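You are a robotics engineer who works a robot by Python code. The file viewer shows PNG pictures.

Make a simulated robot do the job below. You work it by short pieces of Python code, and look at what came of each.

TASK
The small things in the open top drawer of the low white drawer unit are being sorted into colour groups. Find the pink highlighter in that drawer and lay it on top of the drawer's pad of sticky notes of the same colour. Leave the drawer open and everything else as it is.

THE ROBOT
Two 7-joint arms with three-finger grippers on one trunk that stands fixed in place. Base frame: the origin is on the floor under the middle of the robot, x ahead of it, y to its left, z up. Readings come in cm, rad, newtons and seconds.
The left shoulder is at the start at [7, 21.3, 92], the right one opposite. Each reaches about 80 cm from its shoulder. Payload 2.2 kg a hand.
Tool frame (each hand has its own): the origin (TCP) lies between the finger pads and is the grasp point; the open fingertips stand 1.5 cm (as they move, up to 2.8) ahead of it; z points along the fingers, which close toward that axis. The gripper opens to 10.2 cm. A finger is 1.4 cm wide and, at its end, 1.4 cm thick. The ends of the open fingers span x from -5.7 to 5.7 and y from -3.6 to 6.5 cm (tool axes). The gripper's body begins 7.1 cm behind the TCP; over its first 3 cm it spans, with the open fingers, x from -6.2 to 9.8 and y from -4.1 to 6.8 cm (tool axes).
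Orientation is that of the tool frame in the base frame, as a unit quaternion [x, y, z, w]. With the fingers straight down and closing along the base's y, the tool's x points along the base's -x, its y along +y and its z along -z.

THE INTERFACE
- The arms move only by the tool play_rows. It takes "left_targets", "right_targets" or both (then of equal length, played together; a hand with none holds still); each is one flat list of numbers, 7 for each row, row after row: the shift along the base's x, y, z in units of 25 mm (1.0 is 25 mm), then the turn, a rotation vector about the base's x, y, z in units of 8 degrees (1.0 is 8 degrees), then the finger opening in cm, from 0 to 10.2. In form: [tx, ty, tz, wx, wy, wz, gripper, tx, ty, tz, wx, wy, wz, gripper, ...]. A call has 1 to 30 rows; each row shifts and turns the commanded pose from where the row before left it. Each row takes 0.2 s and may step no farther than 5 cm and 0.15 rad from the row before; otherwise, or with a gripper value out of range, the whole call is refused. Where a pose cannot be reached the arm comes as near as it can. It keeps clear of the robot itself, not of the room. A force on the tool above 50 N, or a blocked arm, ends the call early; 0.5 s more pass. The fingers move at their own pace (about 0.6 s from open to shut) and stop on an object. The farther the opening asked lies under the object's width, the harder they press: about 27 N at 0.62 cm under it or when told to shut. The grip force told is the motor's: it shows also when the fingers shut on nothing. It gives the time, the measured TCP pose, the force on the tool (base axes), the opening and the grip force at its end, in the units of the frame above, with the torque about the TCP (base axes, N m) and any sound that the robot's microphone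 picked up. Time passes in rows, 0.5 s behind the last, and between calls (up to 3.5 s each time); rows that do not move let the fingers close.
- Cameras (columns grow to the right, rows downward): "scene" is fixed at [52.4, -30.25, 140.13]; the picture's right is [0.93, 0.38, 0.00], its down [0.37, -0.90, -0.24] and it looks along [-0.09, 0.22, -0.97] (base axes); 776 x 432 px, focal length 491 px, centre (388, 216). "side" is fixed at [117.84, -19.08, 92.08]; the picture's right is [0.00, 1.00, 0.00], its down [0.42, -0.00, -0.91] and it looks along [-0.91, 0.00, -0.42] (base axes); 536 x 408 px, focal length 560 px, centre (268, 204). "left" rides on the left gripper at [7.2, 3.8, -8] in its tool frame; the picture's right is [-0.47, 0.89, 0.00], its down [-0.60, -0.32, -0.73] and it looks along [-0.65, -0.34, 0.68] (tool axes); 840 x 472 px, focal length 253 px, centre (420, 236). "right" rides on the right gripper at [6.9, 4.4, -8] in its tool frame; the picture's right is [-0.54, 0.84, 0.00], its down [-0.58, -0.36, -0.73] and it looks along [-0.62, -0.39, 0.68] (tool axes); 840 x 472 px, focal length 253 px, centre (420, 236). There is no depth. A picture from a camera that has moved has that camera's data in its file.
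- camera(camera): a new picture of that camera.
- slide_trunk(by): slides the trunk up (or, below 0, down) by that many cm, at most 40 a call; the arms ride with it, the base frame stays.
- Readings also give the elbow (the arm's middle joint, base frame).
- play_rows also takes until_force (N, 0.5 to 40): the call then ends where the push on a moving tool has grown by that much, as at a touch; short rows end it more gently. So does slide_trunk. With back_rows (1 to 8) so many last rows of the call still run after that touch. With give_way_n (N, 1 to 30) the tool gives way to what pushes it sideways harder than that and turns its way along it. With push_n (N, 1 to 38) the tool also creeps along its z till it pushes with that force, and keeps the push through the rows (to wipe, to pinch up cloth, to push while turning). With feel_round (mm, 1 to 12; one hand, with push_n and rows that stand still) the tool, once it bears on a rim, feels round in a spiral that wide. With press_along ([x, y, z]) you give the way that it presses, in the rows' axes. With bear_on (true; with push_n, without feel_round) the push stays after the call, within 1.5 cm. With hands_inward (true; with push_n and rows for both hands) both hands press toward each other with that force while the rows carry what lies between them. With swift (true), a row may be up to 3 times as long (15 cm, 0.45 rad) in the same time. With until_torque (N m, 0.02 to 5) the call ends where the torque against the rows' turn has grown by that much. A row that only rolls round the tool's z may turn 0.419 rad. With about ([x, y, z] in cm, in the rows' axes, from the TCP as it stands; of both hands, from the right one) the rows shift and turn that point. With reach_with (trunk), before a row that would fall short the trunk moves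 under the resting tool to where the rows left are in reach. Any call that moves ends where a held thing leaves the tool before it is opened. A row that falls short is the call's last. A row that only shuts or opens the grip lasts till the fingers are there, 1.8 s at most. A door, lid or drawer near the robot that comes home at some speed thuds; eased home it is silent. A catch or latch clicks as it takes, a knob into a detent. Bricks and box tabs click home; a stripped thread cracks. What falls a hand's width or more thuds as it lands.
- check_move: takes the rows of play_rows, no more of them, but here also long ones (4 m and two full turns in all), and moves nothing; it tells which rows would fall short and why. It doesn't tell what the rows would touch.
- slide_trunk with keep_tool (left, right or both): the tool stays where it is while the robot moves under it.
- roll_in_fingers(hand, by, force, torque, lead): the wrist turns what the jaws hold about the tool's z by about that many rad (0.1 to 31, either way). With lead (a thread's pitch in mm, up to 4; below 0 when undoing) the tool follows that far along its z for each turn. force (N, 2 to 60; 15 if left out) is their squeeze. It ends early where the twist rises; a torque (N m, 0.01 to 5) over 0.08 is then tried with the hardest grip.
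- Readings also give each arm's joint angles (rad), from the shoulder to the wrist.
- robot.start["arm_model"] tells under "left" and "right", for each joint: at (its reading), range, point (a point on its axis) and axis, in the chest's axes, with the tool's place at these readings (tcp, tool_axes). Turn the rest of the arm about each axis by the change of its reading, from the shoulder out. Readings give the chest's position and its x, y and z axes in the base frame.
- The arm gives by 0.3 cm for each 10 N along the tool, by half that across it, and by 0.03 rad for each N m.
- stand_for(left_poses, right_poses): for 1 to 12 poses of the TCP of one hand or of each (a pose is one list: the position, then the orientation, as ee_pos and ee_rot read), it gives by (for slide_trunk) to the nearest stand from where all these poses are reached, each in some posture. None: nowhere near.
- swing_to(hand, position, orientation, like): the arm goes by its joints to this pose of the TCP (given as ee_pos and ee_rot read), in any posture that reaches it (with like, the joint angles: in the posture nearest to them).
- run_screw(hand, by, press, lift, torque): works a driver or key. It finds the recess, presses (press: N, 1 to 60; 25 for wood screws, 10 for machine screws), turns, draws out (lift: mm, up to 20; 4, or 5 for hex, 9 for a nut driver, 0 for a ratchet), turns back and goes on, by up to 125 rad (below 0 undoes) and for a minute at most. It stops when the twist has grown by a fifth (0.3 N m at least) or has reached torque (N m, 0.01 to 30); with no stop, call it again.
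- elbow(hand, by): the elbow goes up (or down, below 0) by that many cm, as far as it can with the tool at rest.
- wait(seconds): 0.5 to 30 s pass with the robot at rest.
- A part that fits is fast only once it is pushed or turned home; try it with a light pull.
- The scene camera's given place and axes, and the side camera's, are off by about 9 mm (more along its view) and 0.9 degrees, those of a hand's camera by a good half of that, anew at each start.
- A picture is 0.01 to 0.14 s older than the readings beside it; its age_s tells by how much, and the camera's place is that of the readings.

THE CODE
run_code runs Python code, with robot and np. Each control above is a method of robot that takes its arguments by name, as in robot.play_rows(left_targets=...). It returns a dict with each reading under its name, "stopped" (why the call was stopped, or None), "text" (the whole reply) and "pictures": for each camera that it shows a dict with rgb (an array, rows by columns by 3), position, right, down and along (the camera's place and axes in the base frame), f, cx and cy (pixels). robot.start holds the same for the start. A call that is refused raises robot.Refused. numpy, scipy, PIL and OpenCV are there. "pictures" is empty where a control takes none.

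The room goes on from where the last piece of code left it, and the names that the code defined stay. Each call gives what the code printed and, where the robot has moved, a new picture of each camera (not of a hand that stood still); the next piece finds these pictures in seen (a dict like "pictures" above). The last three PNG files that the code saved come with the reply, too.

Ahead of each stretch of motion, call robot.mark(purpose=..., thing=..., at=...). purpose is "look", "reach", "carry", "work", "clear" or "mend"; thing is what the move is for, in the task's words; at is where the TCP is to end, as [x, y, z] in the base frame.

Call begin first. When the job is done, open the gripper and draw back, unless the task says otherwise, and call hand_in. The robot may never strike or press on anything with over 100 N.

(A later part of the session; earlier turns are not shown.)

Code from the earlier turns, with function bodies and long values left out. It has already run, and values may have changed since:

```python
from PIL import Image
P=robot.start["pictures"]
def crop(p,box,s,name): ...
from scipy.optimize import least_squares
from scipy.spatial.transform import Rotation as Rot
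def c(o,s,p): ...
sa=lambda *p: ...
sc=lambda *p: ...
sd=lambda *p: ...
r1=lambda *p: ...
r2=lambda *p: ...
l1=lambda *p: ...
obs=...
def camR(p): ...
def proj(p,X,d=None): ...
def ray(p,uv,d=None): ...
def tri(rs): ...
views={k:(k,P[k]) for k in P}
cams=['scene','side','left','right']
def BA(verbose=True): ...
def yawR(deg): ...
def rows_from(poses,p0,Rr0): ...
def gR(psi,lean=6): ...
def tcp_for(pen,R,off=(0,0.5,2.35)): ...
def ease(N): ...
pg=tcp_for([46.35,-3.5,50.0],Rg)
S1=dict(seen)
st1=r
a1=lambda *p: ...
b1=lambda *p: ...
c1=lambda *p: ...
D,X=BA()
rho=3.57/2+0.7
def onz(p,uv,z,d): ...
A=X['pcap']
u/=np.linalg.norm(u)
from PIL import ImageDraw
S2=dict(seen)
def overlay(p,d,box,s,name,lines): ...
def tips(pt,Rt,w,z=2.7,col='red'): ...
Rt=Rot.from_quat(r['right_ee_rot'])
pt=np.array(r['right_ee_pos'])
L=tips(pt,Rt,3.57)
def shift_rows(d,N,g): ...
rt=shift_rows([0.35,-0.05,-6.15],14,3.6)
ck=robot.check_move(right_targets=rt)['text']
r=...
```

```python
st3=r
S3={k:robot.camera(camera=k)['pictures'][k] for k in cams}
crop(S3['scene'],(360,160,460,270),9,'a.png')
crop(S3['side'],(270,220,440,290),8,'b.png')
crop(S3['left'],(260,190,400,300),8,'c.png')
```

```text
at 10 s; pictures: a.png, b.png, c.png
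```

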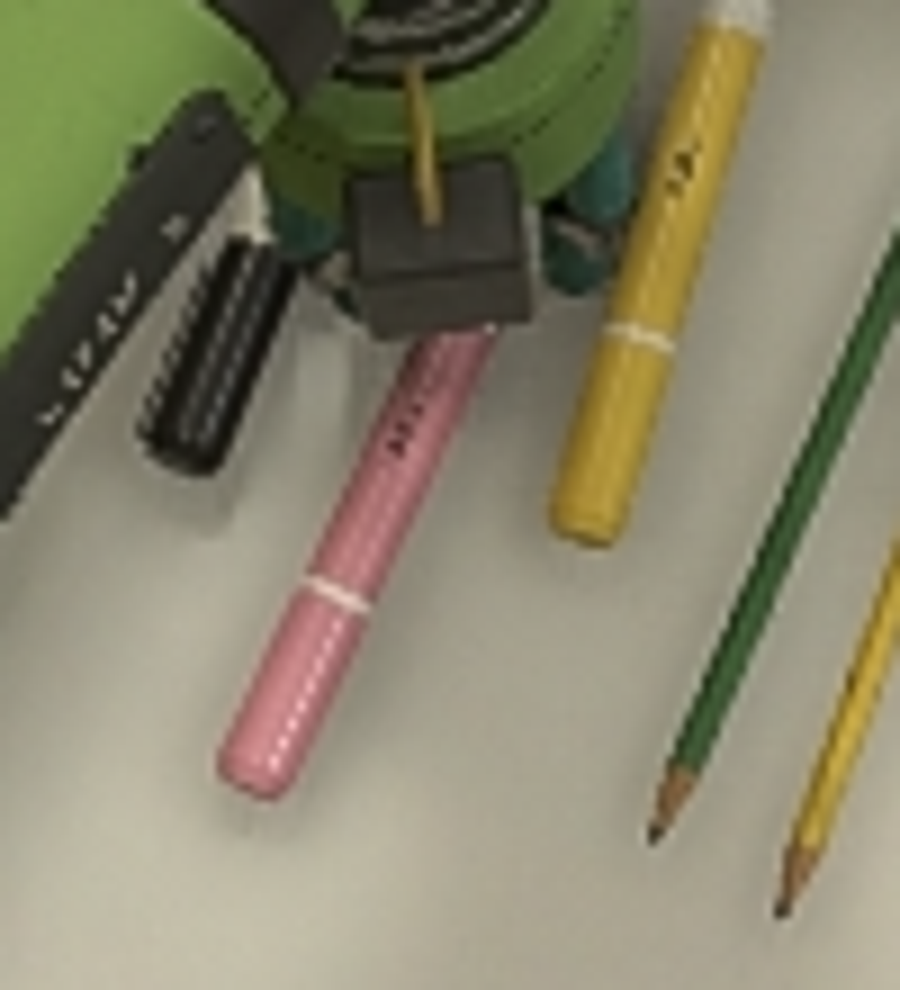

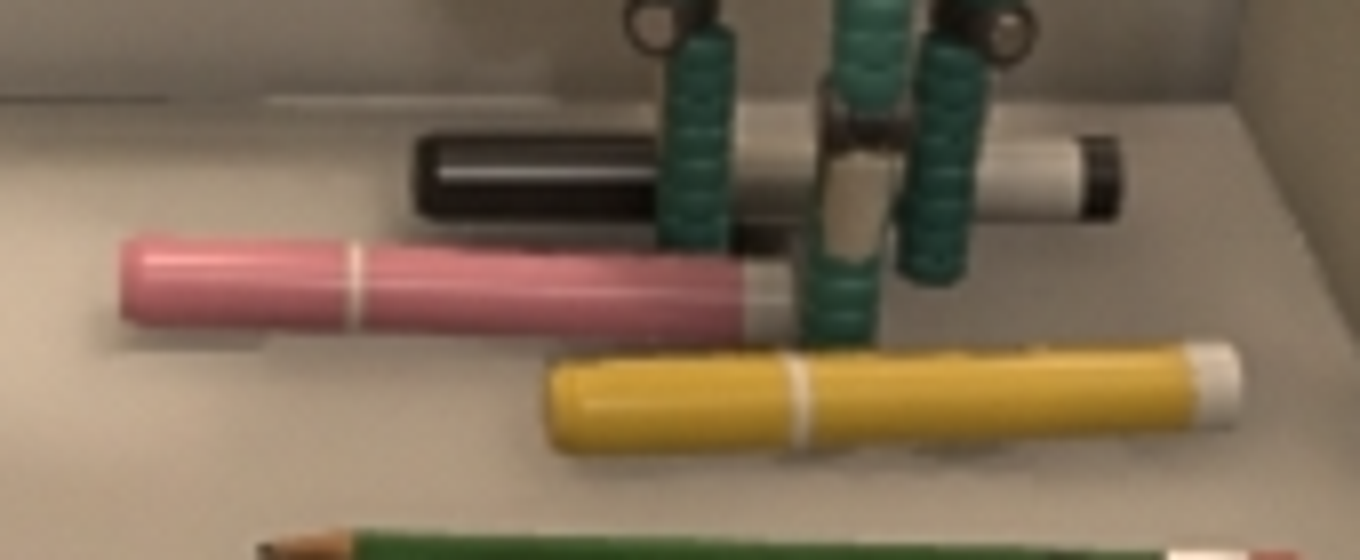

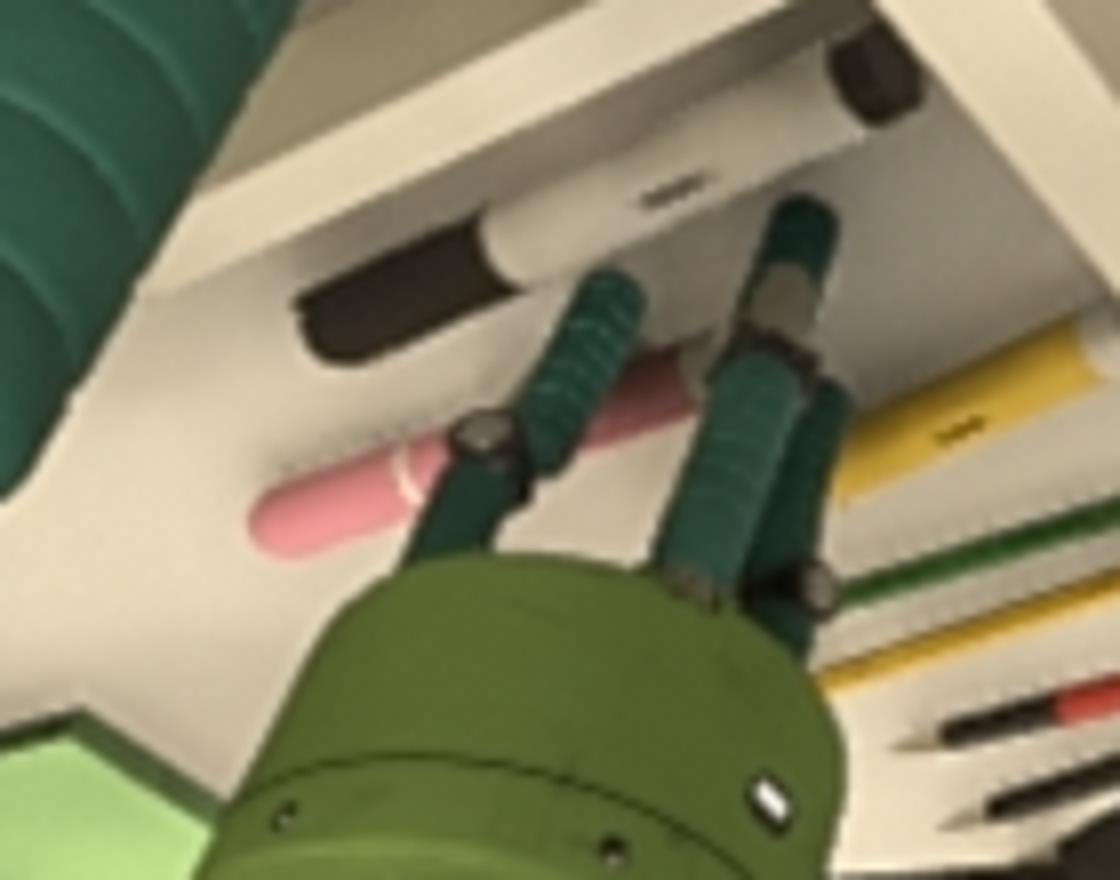

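```python
e1=lambda *p:c((360,160),9,p); e2=lambda *p:c((270,220),8,p); e3=lambda *p:c((260,190),8,p); e4=lambda *p:c((280,20),4,p)
ring=tri([ray(S3['scene'],e1(338,592),D['scene']),ray(S3['side'],e2(355,286),D['side']),ray(S3['left'],e3(412,475),D['left'])])
cap=tri([ray(S3['scene'],e1(248,793),D['scene']),ray(S3['side'],e2(122,280),D['side'])])
tail=tri([ray(S3['right'],e4(642,716),D['right']),ray(S3['side'],e2(792,300),D['side'])])
print(ring,cap,tail,(cap+tail)/2,np.degrees(np.arctan2(*(tail-cap)[1::-1])))
print(ring-X['pring'],tail-X['ptail'])
for n,uv in [('yring',e4(908,594)),('gtip',e4(1335,853))]: print(n,proj(S3['right'],X[n],D['right'])-uv)
```

```text
[ 46.22354603 -12.41018361  50.10492996] [ 46.12802601 -16.73474867  49.93599965] [46.78100552 -4.37200581 49.99279543] [ 46.45451577 -10.55337724  49.96439754] 86.97654175549089
[-0.09890447 -7.04048098  0.18000935] [ 5.15700192e-02 -7.01574276e+00 -2.79727646e-03]
yring [-3.4345278  -0.07216051]
gtip [-3.47510785 -0.61594643]
at 10 s; pictures: none, as the robot has not moved
```

```python
from scipy.interpolate import PchipInterpolator
kt=[0,0.22,0.45,0.72,1]
kp=np.array([[0,0,0],[0,-0.4,1.6],[0.05,-3.6,2.2],[0.1,-6.8,1.5],[0.25,-7.05,0.03]])
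f=PchipInterpolator(kt,kp); pts=f(np.linspace(0,1,15))
rt=[]
for d in np.diff(pts,axis=0): rt+=[float(a) for a in d/2.5]+[0,0,0,3.6]
ck=robot.check_move(right_targets=rt)['text']; print(ck)
if ck.startswith('every row'):
    robot.mark(purpose="mend",thing="pink highlighter",at=[45.65,-10.55,52.1])
    r=robot.play_rows(right_targets=rt,until_force=4); print(r['text'])
    p=robot.camera(camera='right')['pictures']['right']; crop(p,(260,20,620,340),4,'a.png')
    p=robot.camera(camera='side')['pictures']['side']; crop(p,(270,190,410,300),8,'b.png')
```

```text
every row is in reach
time: 14.3
left_ee_pos: [32.93, 14.69, 69.15]
left_ee_rot: [-0.001, 1.0, 0.0, 0.0]
left_ft_force: [-0.2, -0.1, -0.6]
left_moment: [-0.02, -0.01, -0.01]
left_width: 10.03
left_grip_force: 0.0
left_joint angles: [1.663, 0.833, -1.318, 2.332, 1.841, -1.758, 1.532]
left_elbow: [29.14, 41.98, 84.81]
right_ee_pos: [45.7, -10.73, 52.09]
right_ee_rot: [0.723, 0.689, 0.039, 0.044]
right_ft_force: [0.4, -0.1, -0.2]
right_moment: [-0.03, -0.01, 0.0]
right_width: 3.57
right_grip_force: 0.0
right_joint angles: [1.152, 0.592, -1.34, 1.89, 1.122, -1.637, 2.852]
right_elbow: [31.68, -35.99, 71.68]
right joints allow a turn about the tool's z of: [0.175, -5.934]
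trunk travel left (down, up): [-35.7, 58.3]
chest position: [0.08, 0.03, 81.9]
chest axes: [[1.0, 0.0, 0.0], [0.0, 1.0, 0.0], [0.0, 0.0, 1.0]]
at 14 s; pictures: scene, right, side, a.png, b.png
```

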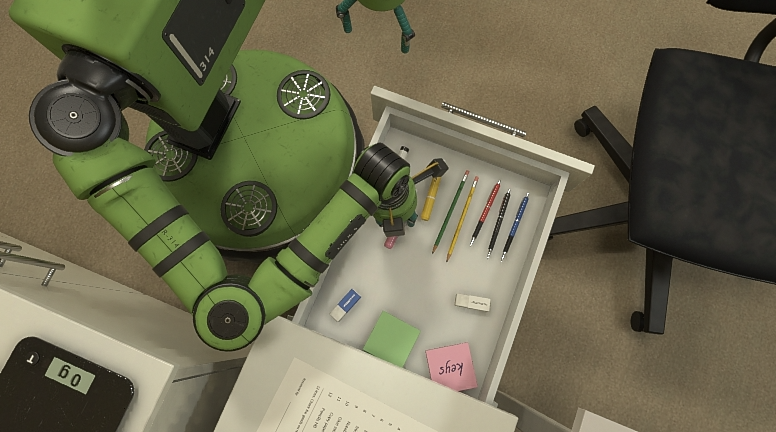

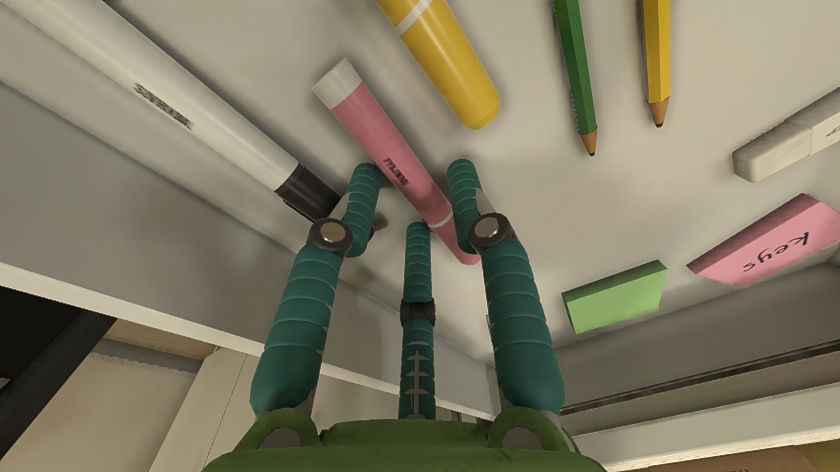

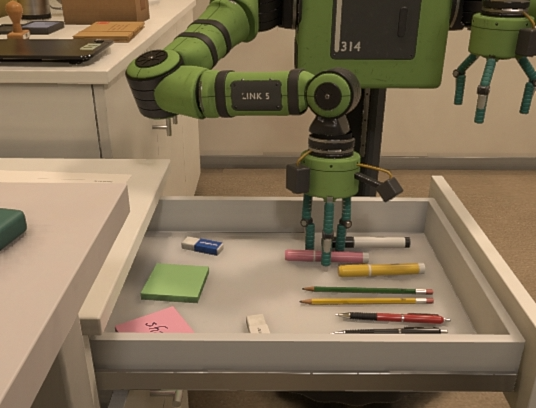

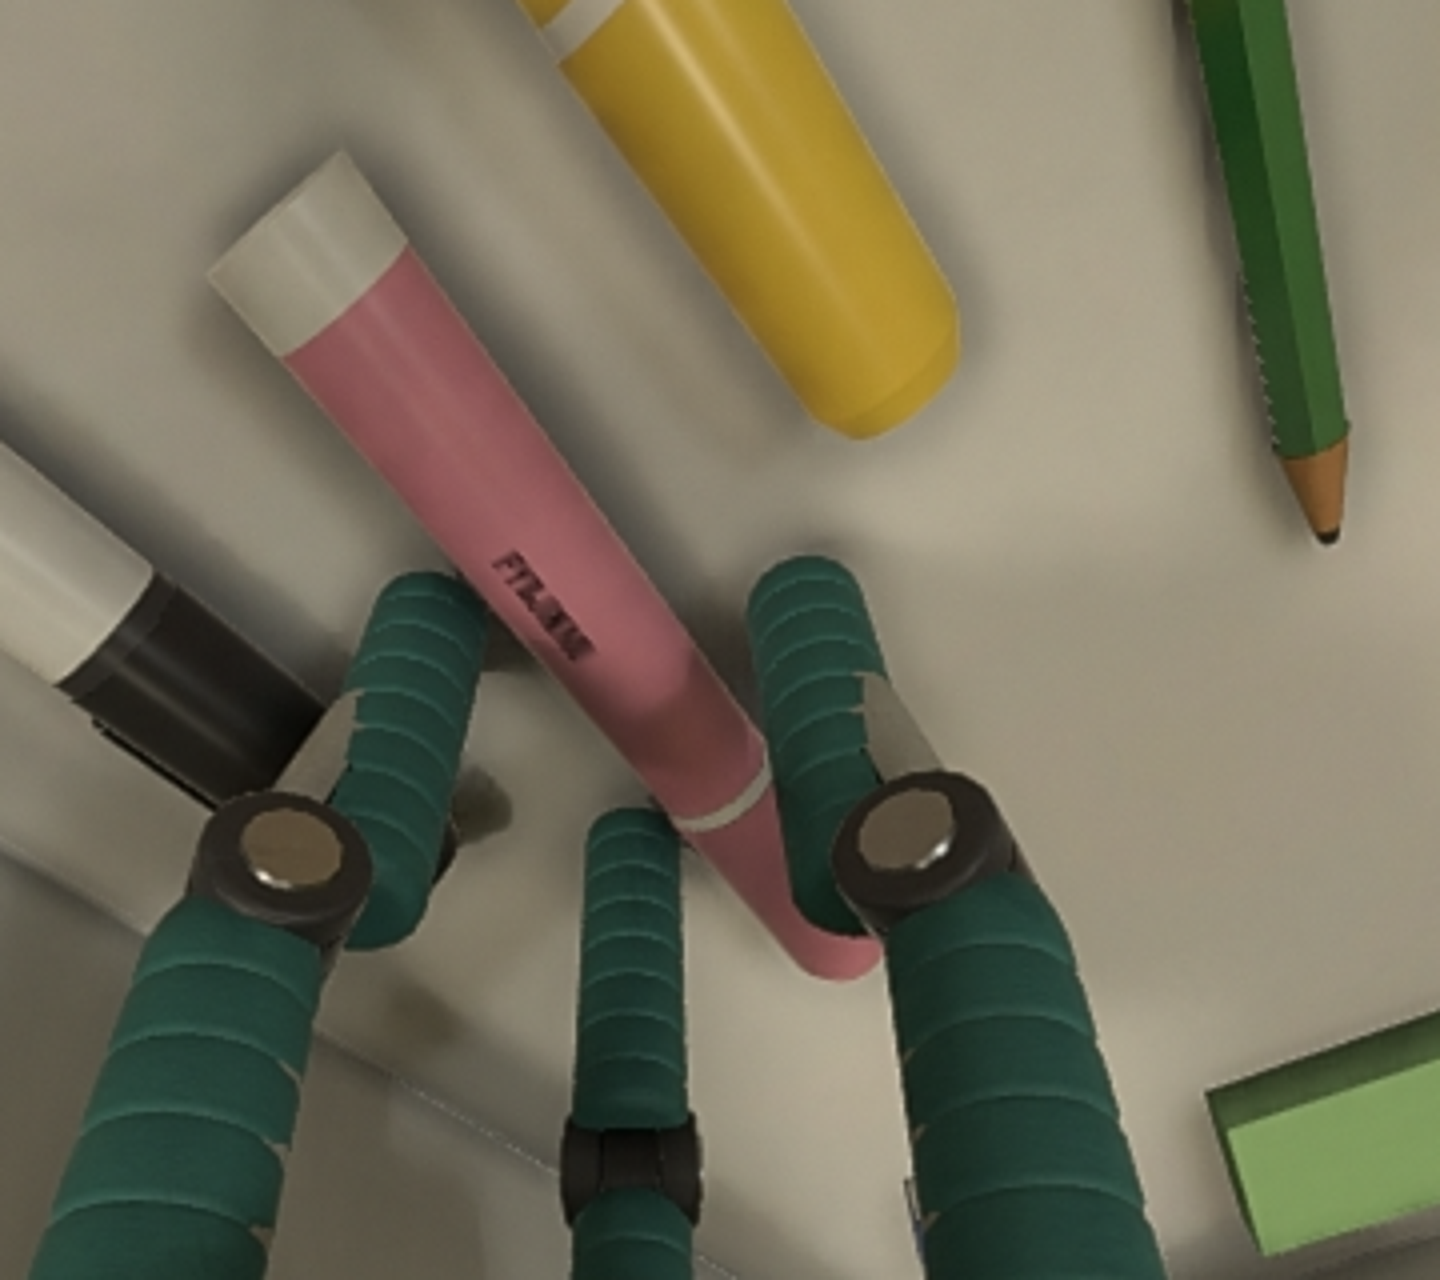

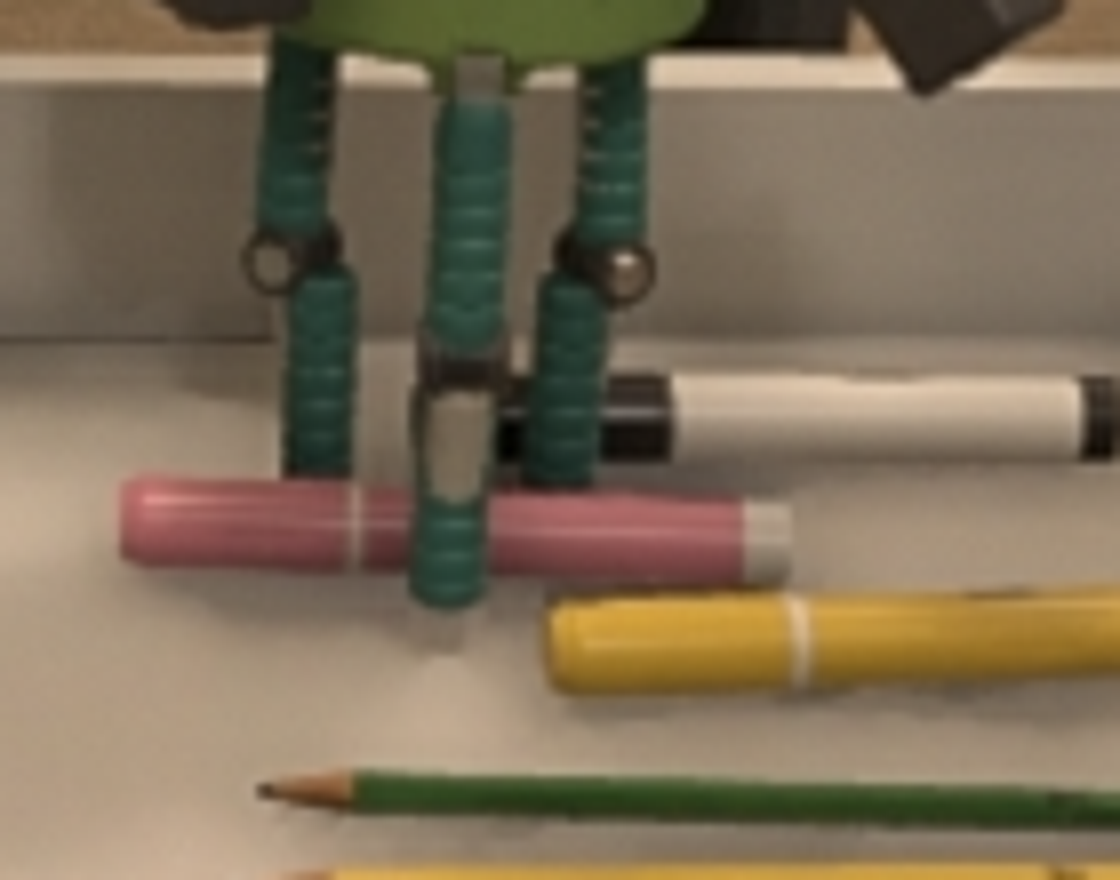

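```python
robot.mark(purpose="reach",thing="pink highlighter",at=[45.7,-10.7,52.1])
r=robot.play_rows(right_targets=[0,0,0,0,0,0,2.8, 0,0,0,0,0,0,1.9]); print(r['text'])
S4={k:robot.camera(camera=k)['pictures'][k] for k in cams}; st4=r
crop(S4['right'],(260,20,620,340),4,'a.png')
crop(S4['side'],(80,0,230,140),6,'b.png')
crop(S4['scene'],(100,250,300,432),5,'c.png')
```

```text
time: 15.4
left_ee_pos: [32.93, 14.69, 69.15]
left_ee_rot: [0.0, 1.0, 0.0, 0.0]
left_ft_force: [-0.4, -0.4, -0.3]
left_mean force: [0.17, -0.14, 0.0]
left_moment: [-0.03, 0.0, 0.03]
left_width: 10.03
left_grip_force: 0.0
left_joint angles: [1.663, 0.833, -1.318, 2.332, 1.841, -1.758, 1.532]
left_elbow: [29.14, 41.98, 84.81]
right_ee_pos: [45.7, -10.75, 52.08]
right_ee_rot: [0.723, 0.689, 0.039, 0.044]
right_ft_force: [0.1, 0.4, 0.3]
right_mean force: [0.03, -0.02, 0.06]
right_moment: [0.0, 0.02, 0.0]
right_width: 2.19
right_grip_force: 26.1
right_joint angles: [1.152, 0.593, -1.34, 1.888, 1.122, -1.637, 2.852]
right_elbow: [31.45, -35.53, 71.72]
right joints allow a turn about the tool's z of: [0.175, -5.934]
trunk travel left (down, up): [-35.7, 58.3]
chest position: [0.08, 0.03, 81.9]
chest axes: [[1.0, 0.0, 0.0], [0.0, 1.0, 0.0], [0.0, 0.0, 1.0]]
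at 15 s; pictures: scene, right, side, a.png, b.png, c.png
```

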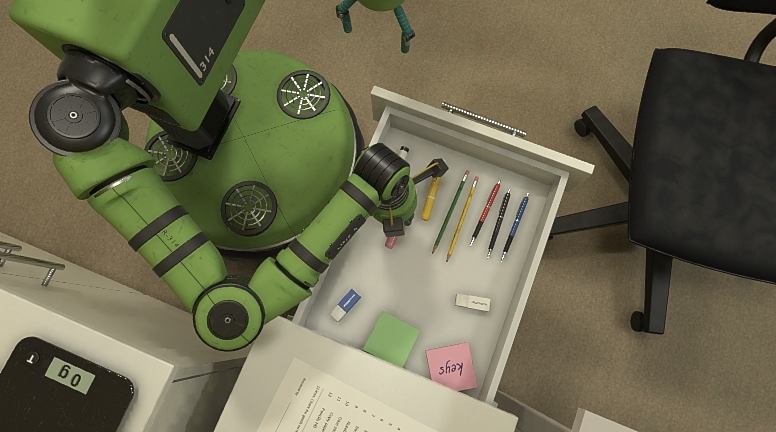

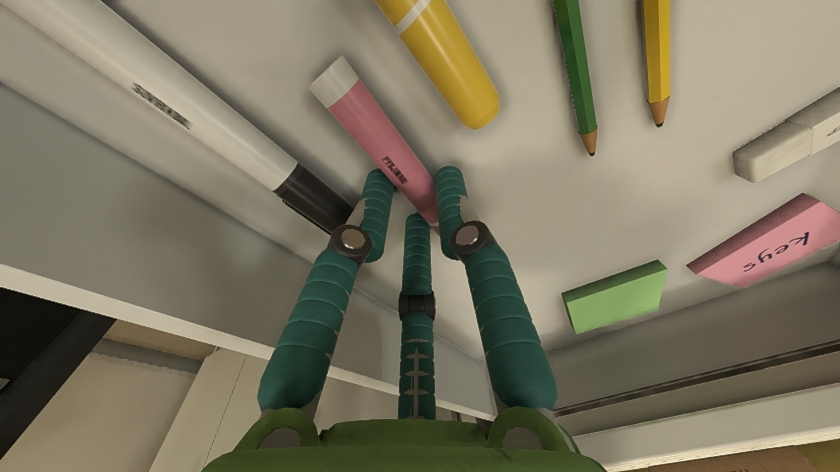

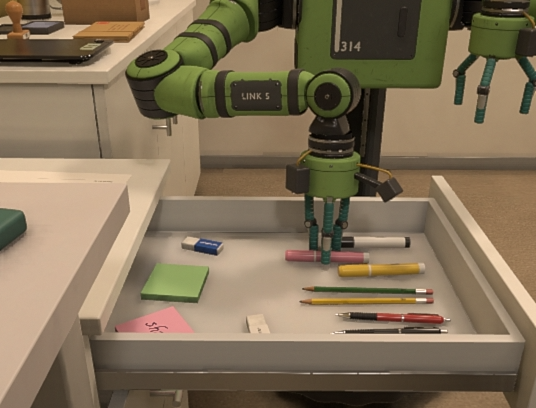

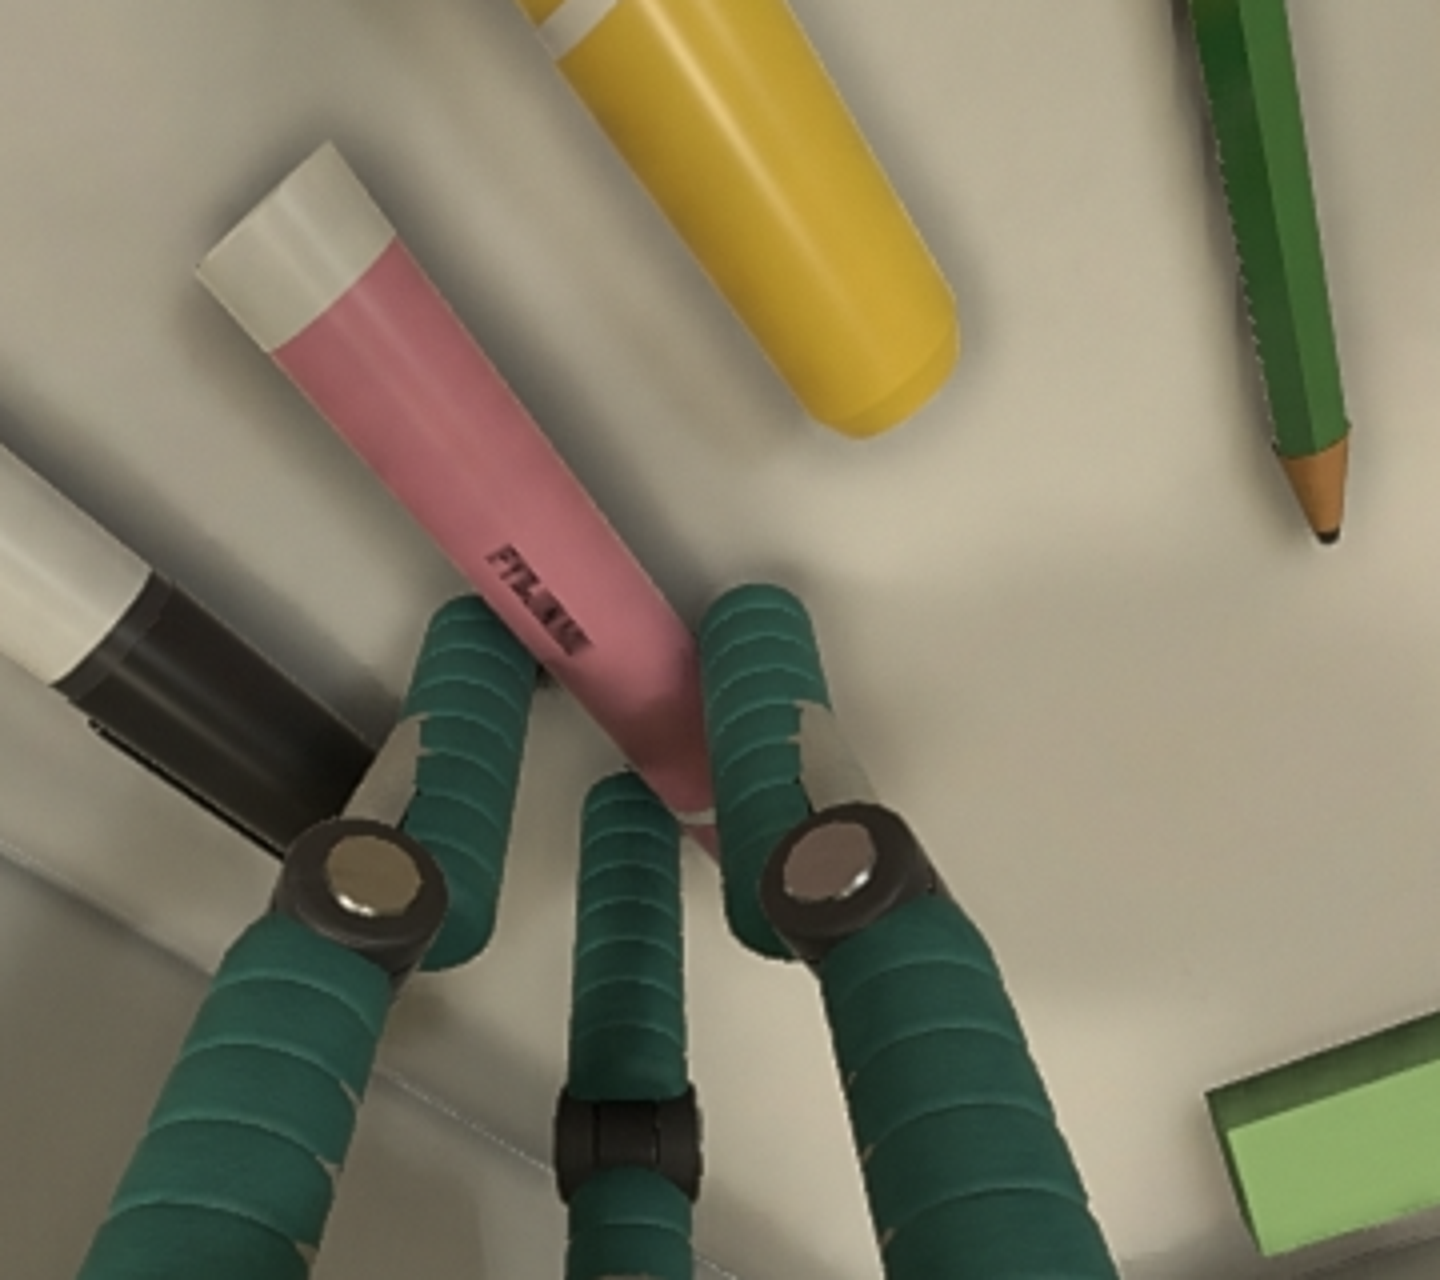

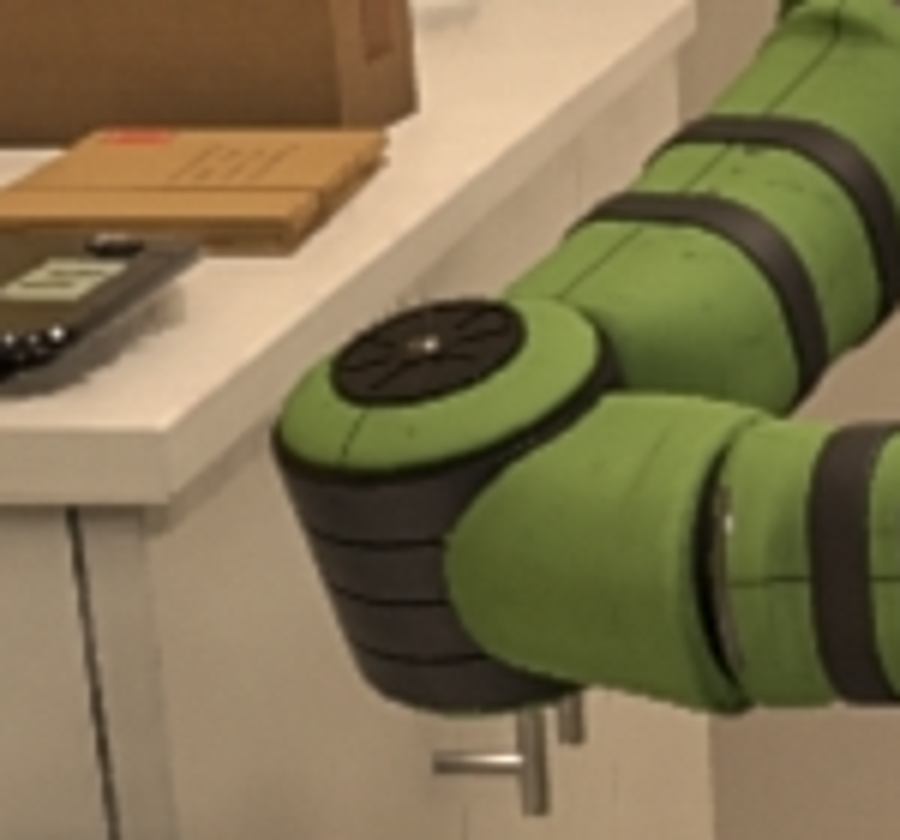

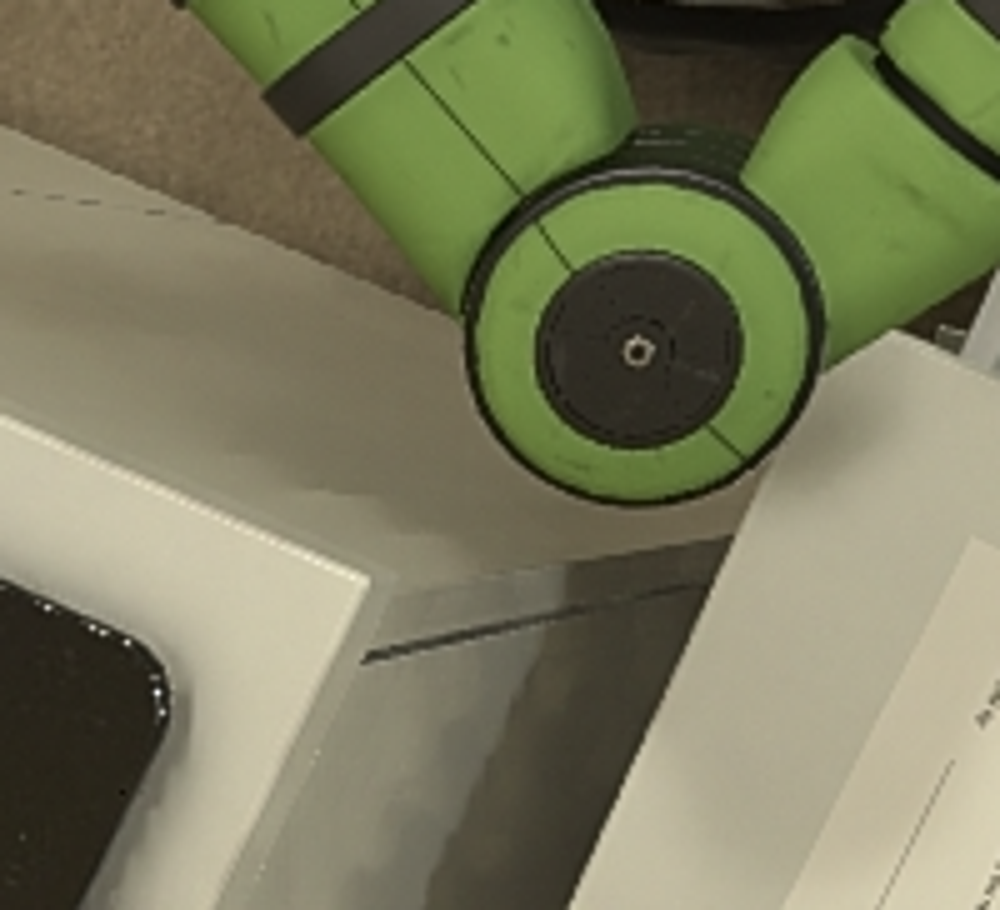

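```python
pt=np.array(r['right_ee_pos']);Rt=Rot.from_quat(r['right_ee_rot'])
off=Rt.inv().apply(np.array([46.38,-10.52,49.95])-pt); print('pen in tool',off)
padc=np.mean([X[k] for k in('K1','K2','K3','K4')],0); print('pad',padc)
# pad thickness
for top,bot,v in [('K1',b1(375,530),S1['right']),('K2',b1(561,345),S1['right']),('K1',r2(818,533),P['right'])]:
    o,d=ray(v,bot,D['right']); t=((X[top][:2]-o[:2])@d[:2])/(d[:2]@d[:2]); print(top,X[top][2],(o+d*t)[2])
Rp=Rot.from_euler('z',55-87.1,degrees=True)*Rt
pp=np.array([64.5,-31.95,padc[2]+0.82])-Rp.apply(off); print('place',pp)
# height of the box under the gripper, in tool axes
R1=Rot.from_quat(st1['right_ee_rot']);p1=np.array(st1['right_ee_pos'])
for z in(-7.5,-8,-8.5): print(z,(proj(S1['side'],p1+R1.apply([-6.2,1.7,z]),D['side'])-(325,20))*8,(proj(S1['side'],p1+R1.apply([0,4.1,z]),D['side'])-(325,20))*8)
for q in([-6.2,1.7,-8.2],[-6.2,-1.7,-8.2],[-3.4,2.3,-7.7],[9.8,6.8,-7.1]): print(q,pp+Rp.apply(q))
hp=pp+[0,0,1.8]
kt=[0,0.2,0.45,0.72,1]
kp=np.array([pt,pt+[0.5,-0.2,3.2],[53.5,-15,56.4],[61.5,-25.5,56.2],hp])
from scipy.interpolate import CubicHermiteSpline
f0=PchipInterpolator(kt,kp); dv=f0.derivative()(kt); dv[0]=0; dv[-1]=0
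f=CubicHermiteSpline(kt,kp,dv)
N=24; ts=np.linspace(0,1,N+1)[1:]
sm=lambda t:(lambda u:u*u*(3-2*u))(np.clip((t-0.35)/0.6,0,1))
ps=[(f(t),Rot.from_euler('z',(55-87.1)*sm(t),degrees=True)*Rt,1.9) for t in ts]
rt=rows_from(ps,pt,Rt)
print(robot.check_move(right_targets=rt)['text'])
M=robot.start['arm_model']['right']
def fk(q,ch):
    R=np.eye(3);t=np.zeros(3);el=None
    for i in range(7):
        a=np.array(M['axis'][i]);p=np.array(M['point'][i])
        if i==3: el=R@p+t
        Ri=Rot.from_rotvec(a*(q[i]-M['at'][i])).as_matrix(); t=t+R@(p-Ri@p); R=R@Ri
    return R@np.array(M['tcp'])+t+ch,Rot.from_matrix(R@np.array(M['tool_axes']).T),el+ch
q=np.array(r['right_joint angles']);ch=np.array(r['chest position'])
for i,(p,R,g) in enumerate(ps):
    q0=q.copy()
    q=least_squares(lambda q:(lambda a:np.r_[a[0]-p,30*(a[1]*R.inv()).as_rotvec(),0.3*(q-q0)])(fk(q,ch)),q0).x
    e=fk(q,ch)[2]
    if i%2: print(np.round(p,1),np.round(e,1),round(np.linalg.norm(e[:2]-[28,-45]),1),np.round(q[[3,6]],2))
```

```text
pen in tool [0.27164518 0.41383484 2.19252129]
pad [ 64.47313525 -32.27940375  50.01959569]
K1 50.06419451398025 49.158808288628364
K2 49.951245532252024 49.111340067561066
K1 50.06419451398025 49.30434934736716
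place [ 63.80173542 -31.78348701  52.96959569]
-7.5 [136.80461901 474.65641407] [548.47787326 499.61476936]
-8 [138.61086876 442.99830891] [551.28782776 466.85829744]
-8.5 [140.42507558 411.20074051] [554.11061367 433.95224598]
[-6.2, 1.7, -8.2] [ 60.87328238 -37.25658875  61.33854545]
[-6.2, -1.7, -8.2] [ 58.10212916 -35.32740192  60.93986266]
[-3.4, 2.3, -7.7] [ 63.01012171 -35.33512228  60.90049946]
[9.8, 6.8, -7.1] [ 74.28126433 -27.10129274  60.7764216 ]
every row is in reach
[ 45.8 -10.8  53.1] [ 31.7 -36.   72.1] 9.8 [1.9  2.85]
[ 46.1 -10.9  54.9] [ 32.  -36.   72.9] 9.9 [1.9  2.85]
[ 46.9 -11.2  55.6] [ 32.2 -36.   73.4] 9.9 [1.87 2.82]
[ 49.4 -12.5  56.1] [ 32.4 -36.   74. ] 10.0 [1.78 2.73]
[ 52.4 -14.2  56.4] [ 32.7 -35.8  74.6] 10.3 [1.65 2.63]
[ 55.1 -16.5  56.4] [ 32.8 -35.7  75. ] 10.5 [1.52 2.58]
[ 58.  -20.   56.3] [ 33.  -35.7  75.4] 10.6 [1.36 2.53]
[ 60.5 -23.6  56.3] [ 33.2 -35.3  75.9] 11.0 [1.19 2.49]
[ 61.9 -26.4  56.1] [ 33.5 -35.   76.2] 11.4 [1.06 2.49]
[ 62.8 -28.9  55.6] [ 33.7 -34.7  76.4] 11.8 [0.94 2.48]
[ 63.5 -30.9  55.1] [ 33.9 -34.2  76.5] 12.3 [0.84 2.45]
[ 63.8 -31.8  54.8] [ 34.1 -34.   76.5] 12.6 [0.79 2.41]
at 15 s; pictures: scene, side
```

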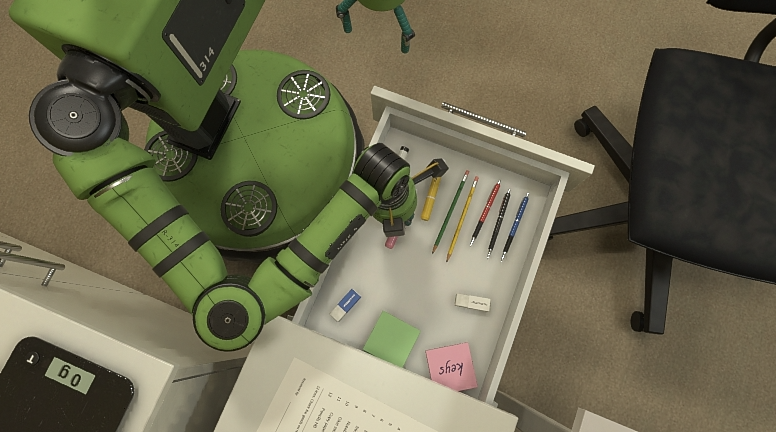

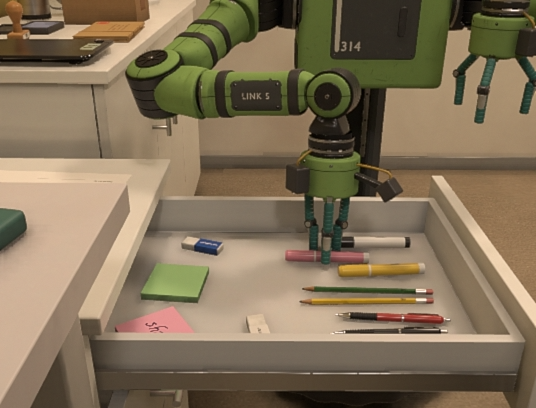

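```python
robot.mark(purpose="carry",thing="pink highlighter",at=[float(a) for a in pp])
r=robot.play_rows(right_targets=rt); print(r['text'])
S5={k:robot.camera(camera=k)['pictures'][k] for k in cams}; st5=r
crop(S5['right'],(240,20,600,340),4,'a.png')
crop(S5['side'],(60,160,280,360),6,'b.png')
crop(S5['left'],(260,230,400,370),8,'c.png')
```

```text
time: 20.6
left_ee_pos: [32.93, 14.69, 69.15]
left_ee_rot: [0.0, 1.0, 0.0, 0.0]
left_ft_force: [1.4, 0.2, -0.1]
left_moment: [0.02, -0.03, 0.0]
left_width: 10.03
left_grip_force: 0.0
left_joint angles: [1.66, 0.833, -1.319, 2.334, 1.838, -1.756, 1.532]
left_elbow: [29.14, 41.98, 84.81]
right_ee_pos: [63.84, -31.61, 54.75]
right_ee_rot: [0.884, 0.463, 0.028, 0.054]
right_ft_force: [0.8, 0.1, 0.1]
right_moment: [-0.03, 0.0, 0.07]
right_width: 2.15
right_grip_force: 25.2
right_joint angles: [1.333, 0.52, -1.223, 0.791, 1.175, -1.504, 2.412]
right_elbow: [33.84, -33.93, 76.53]
right joints allow a turn about the tool's z of: [0.524, -5.411]
trunk travel left (down, up): [-35.7, 58.3]
chest position: [-0.0, 0.08, 82.16]
chest axes: [[1.0, 0.0, -0.0001], [0.0, 1.0, 0.0], [0.0001, 0.0, 1.0]]
at 21 s; pictures: scene, right, side, a.png, b.png, c.png
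```

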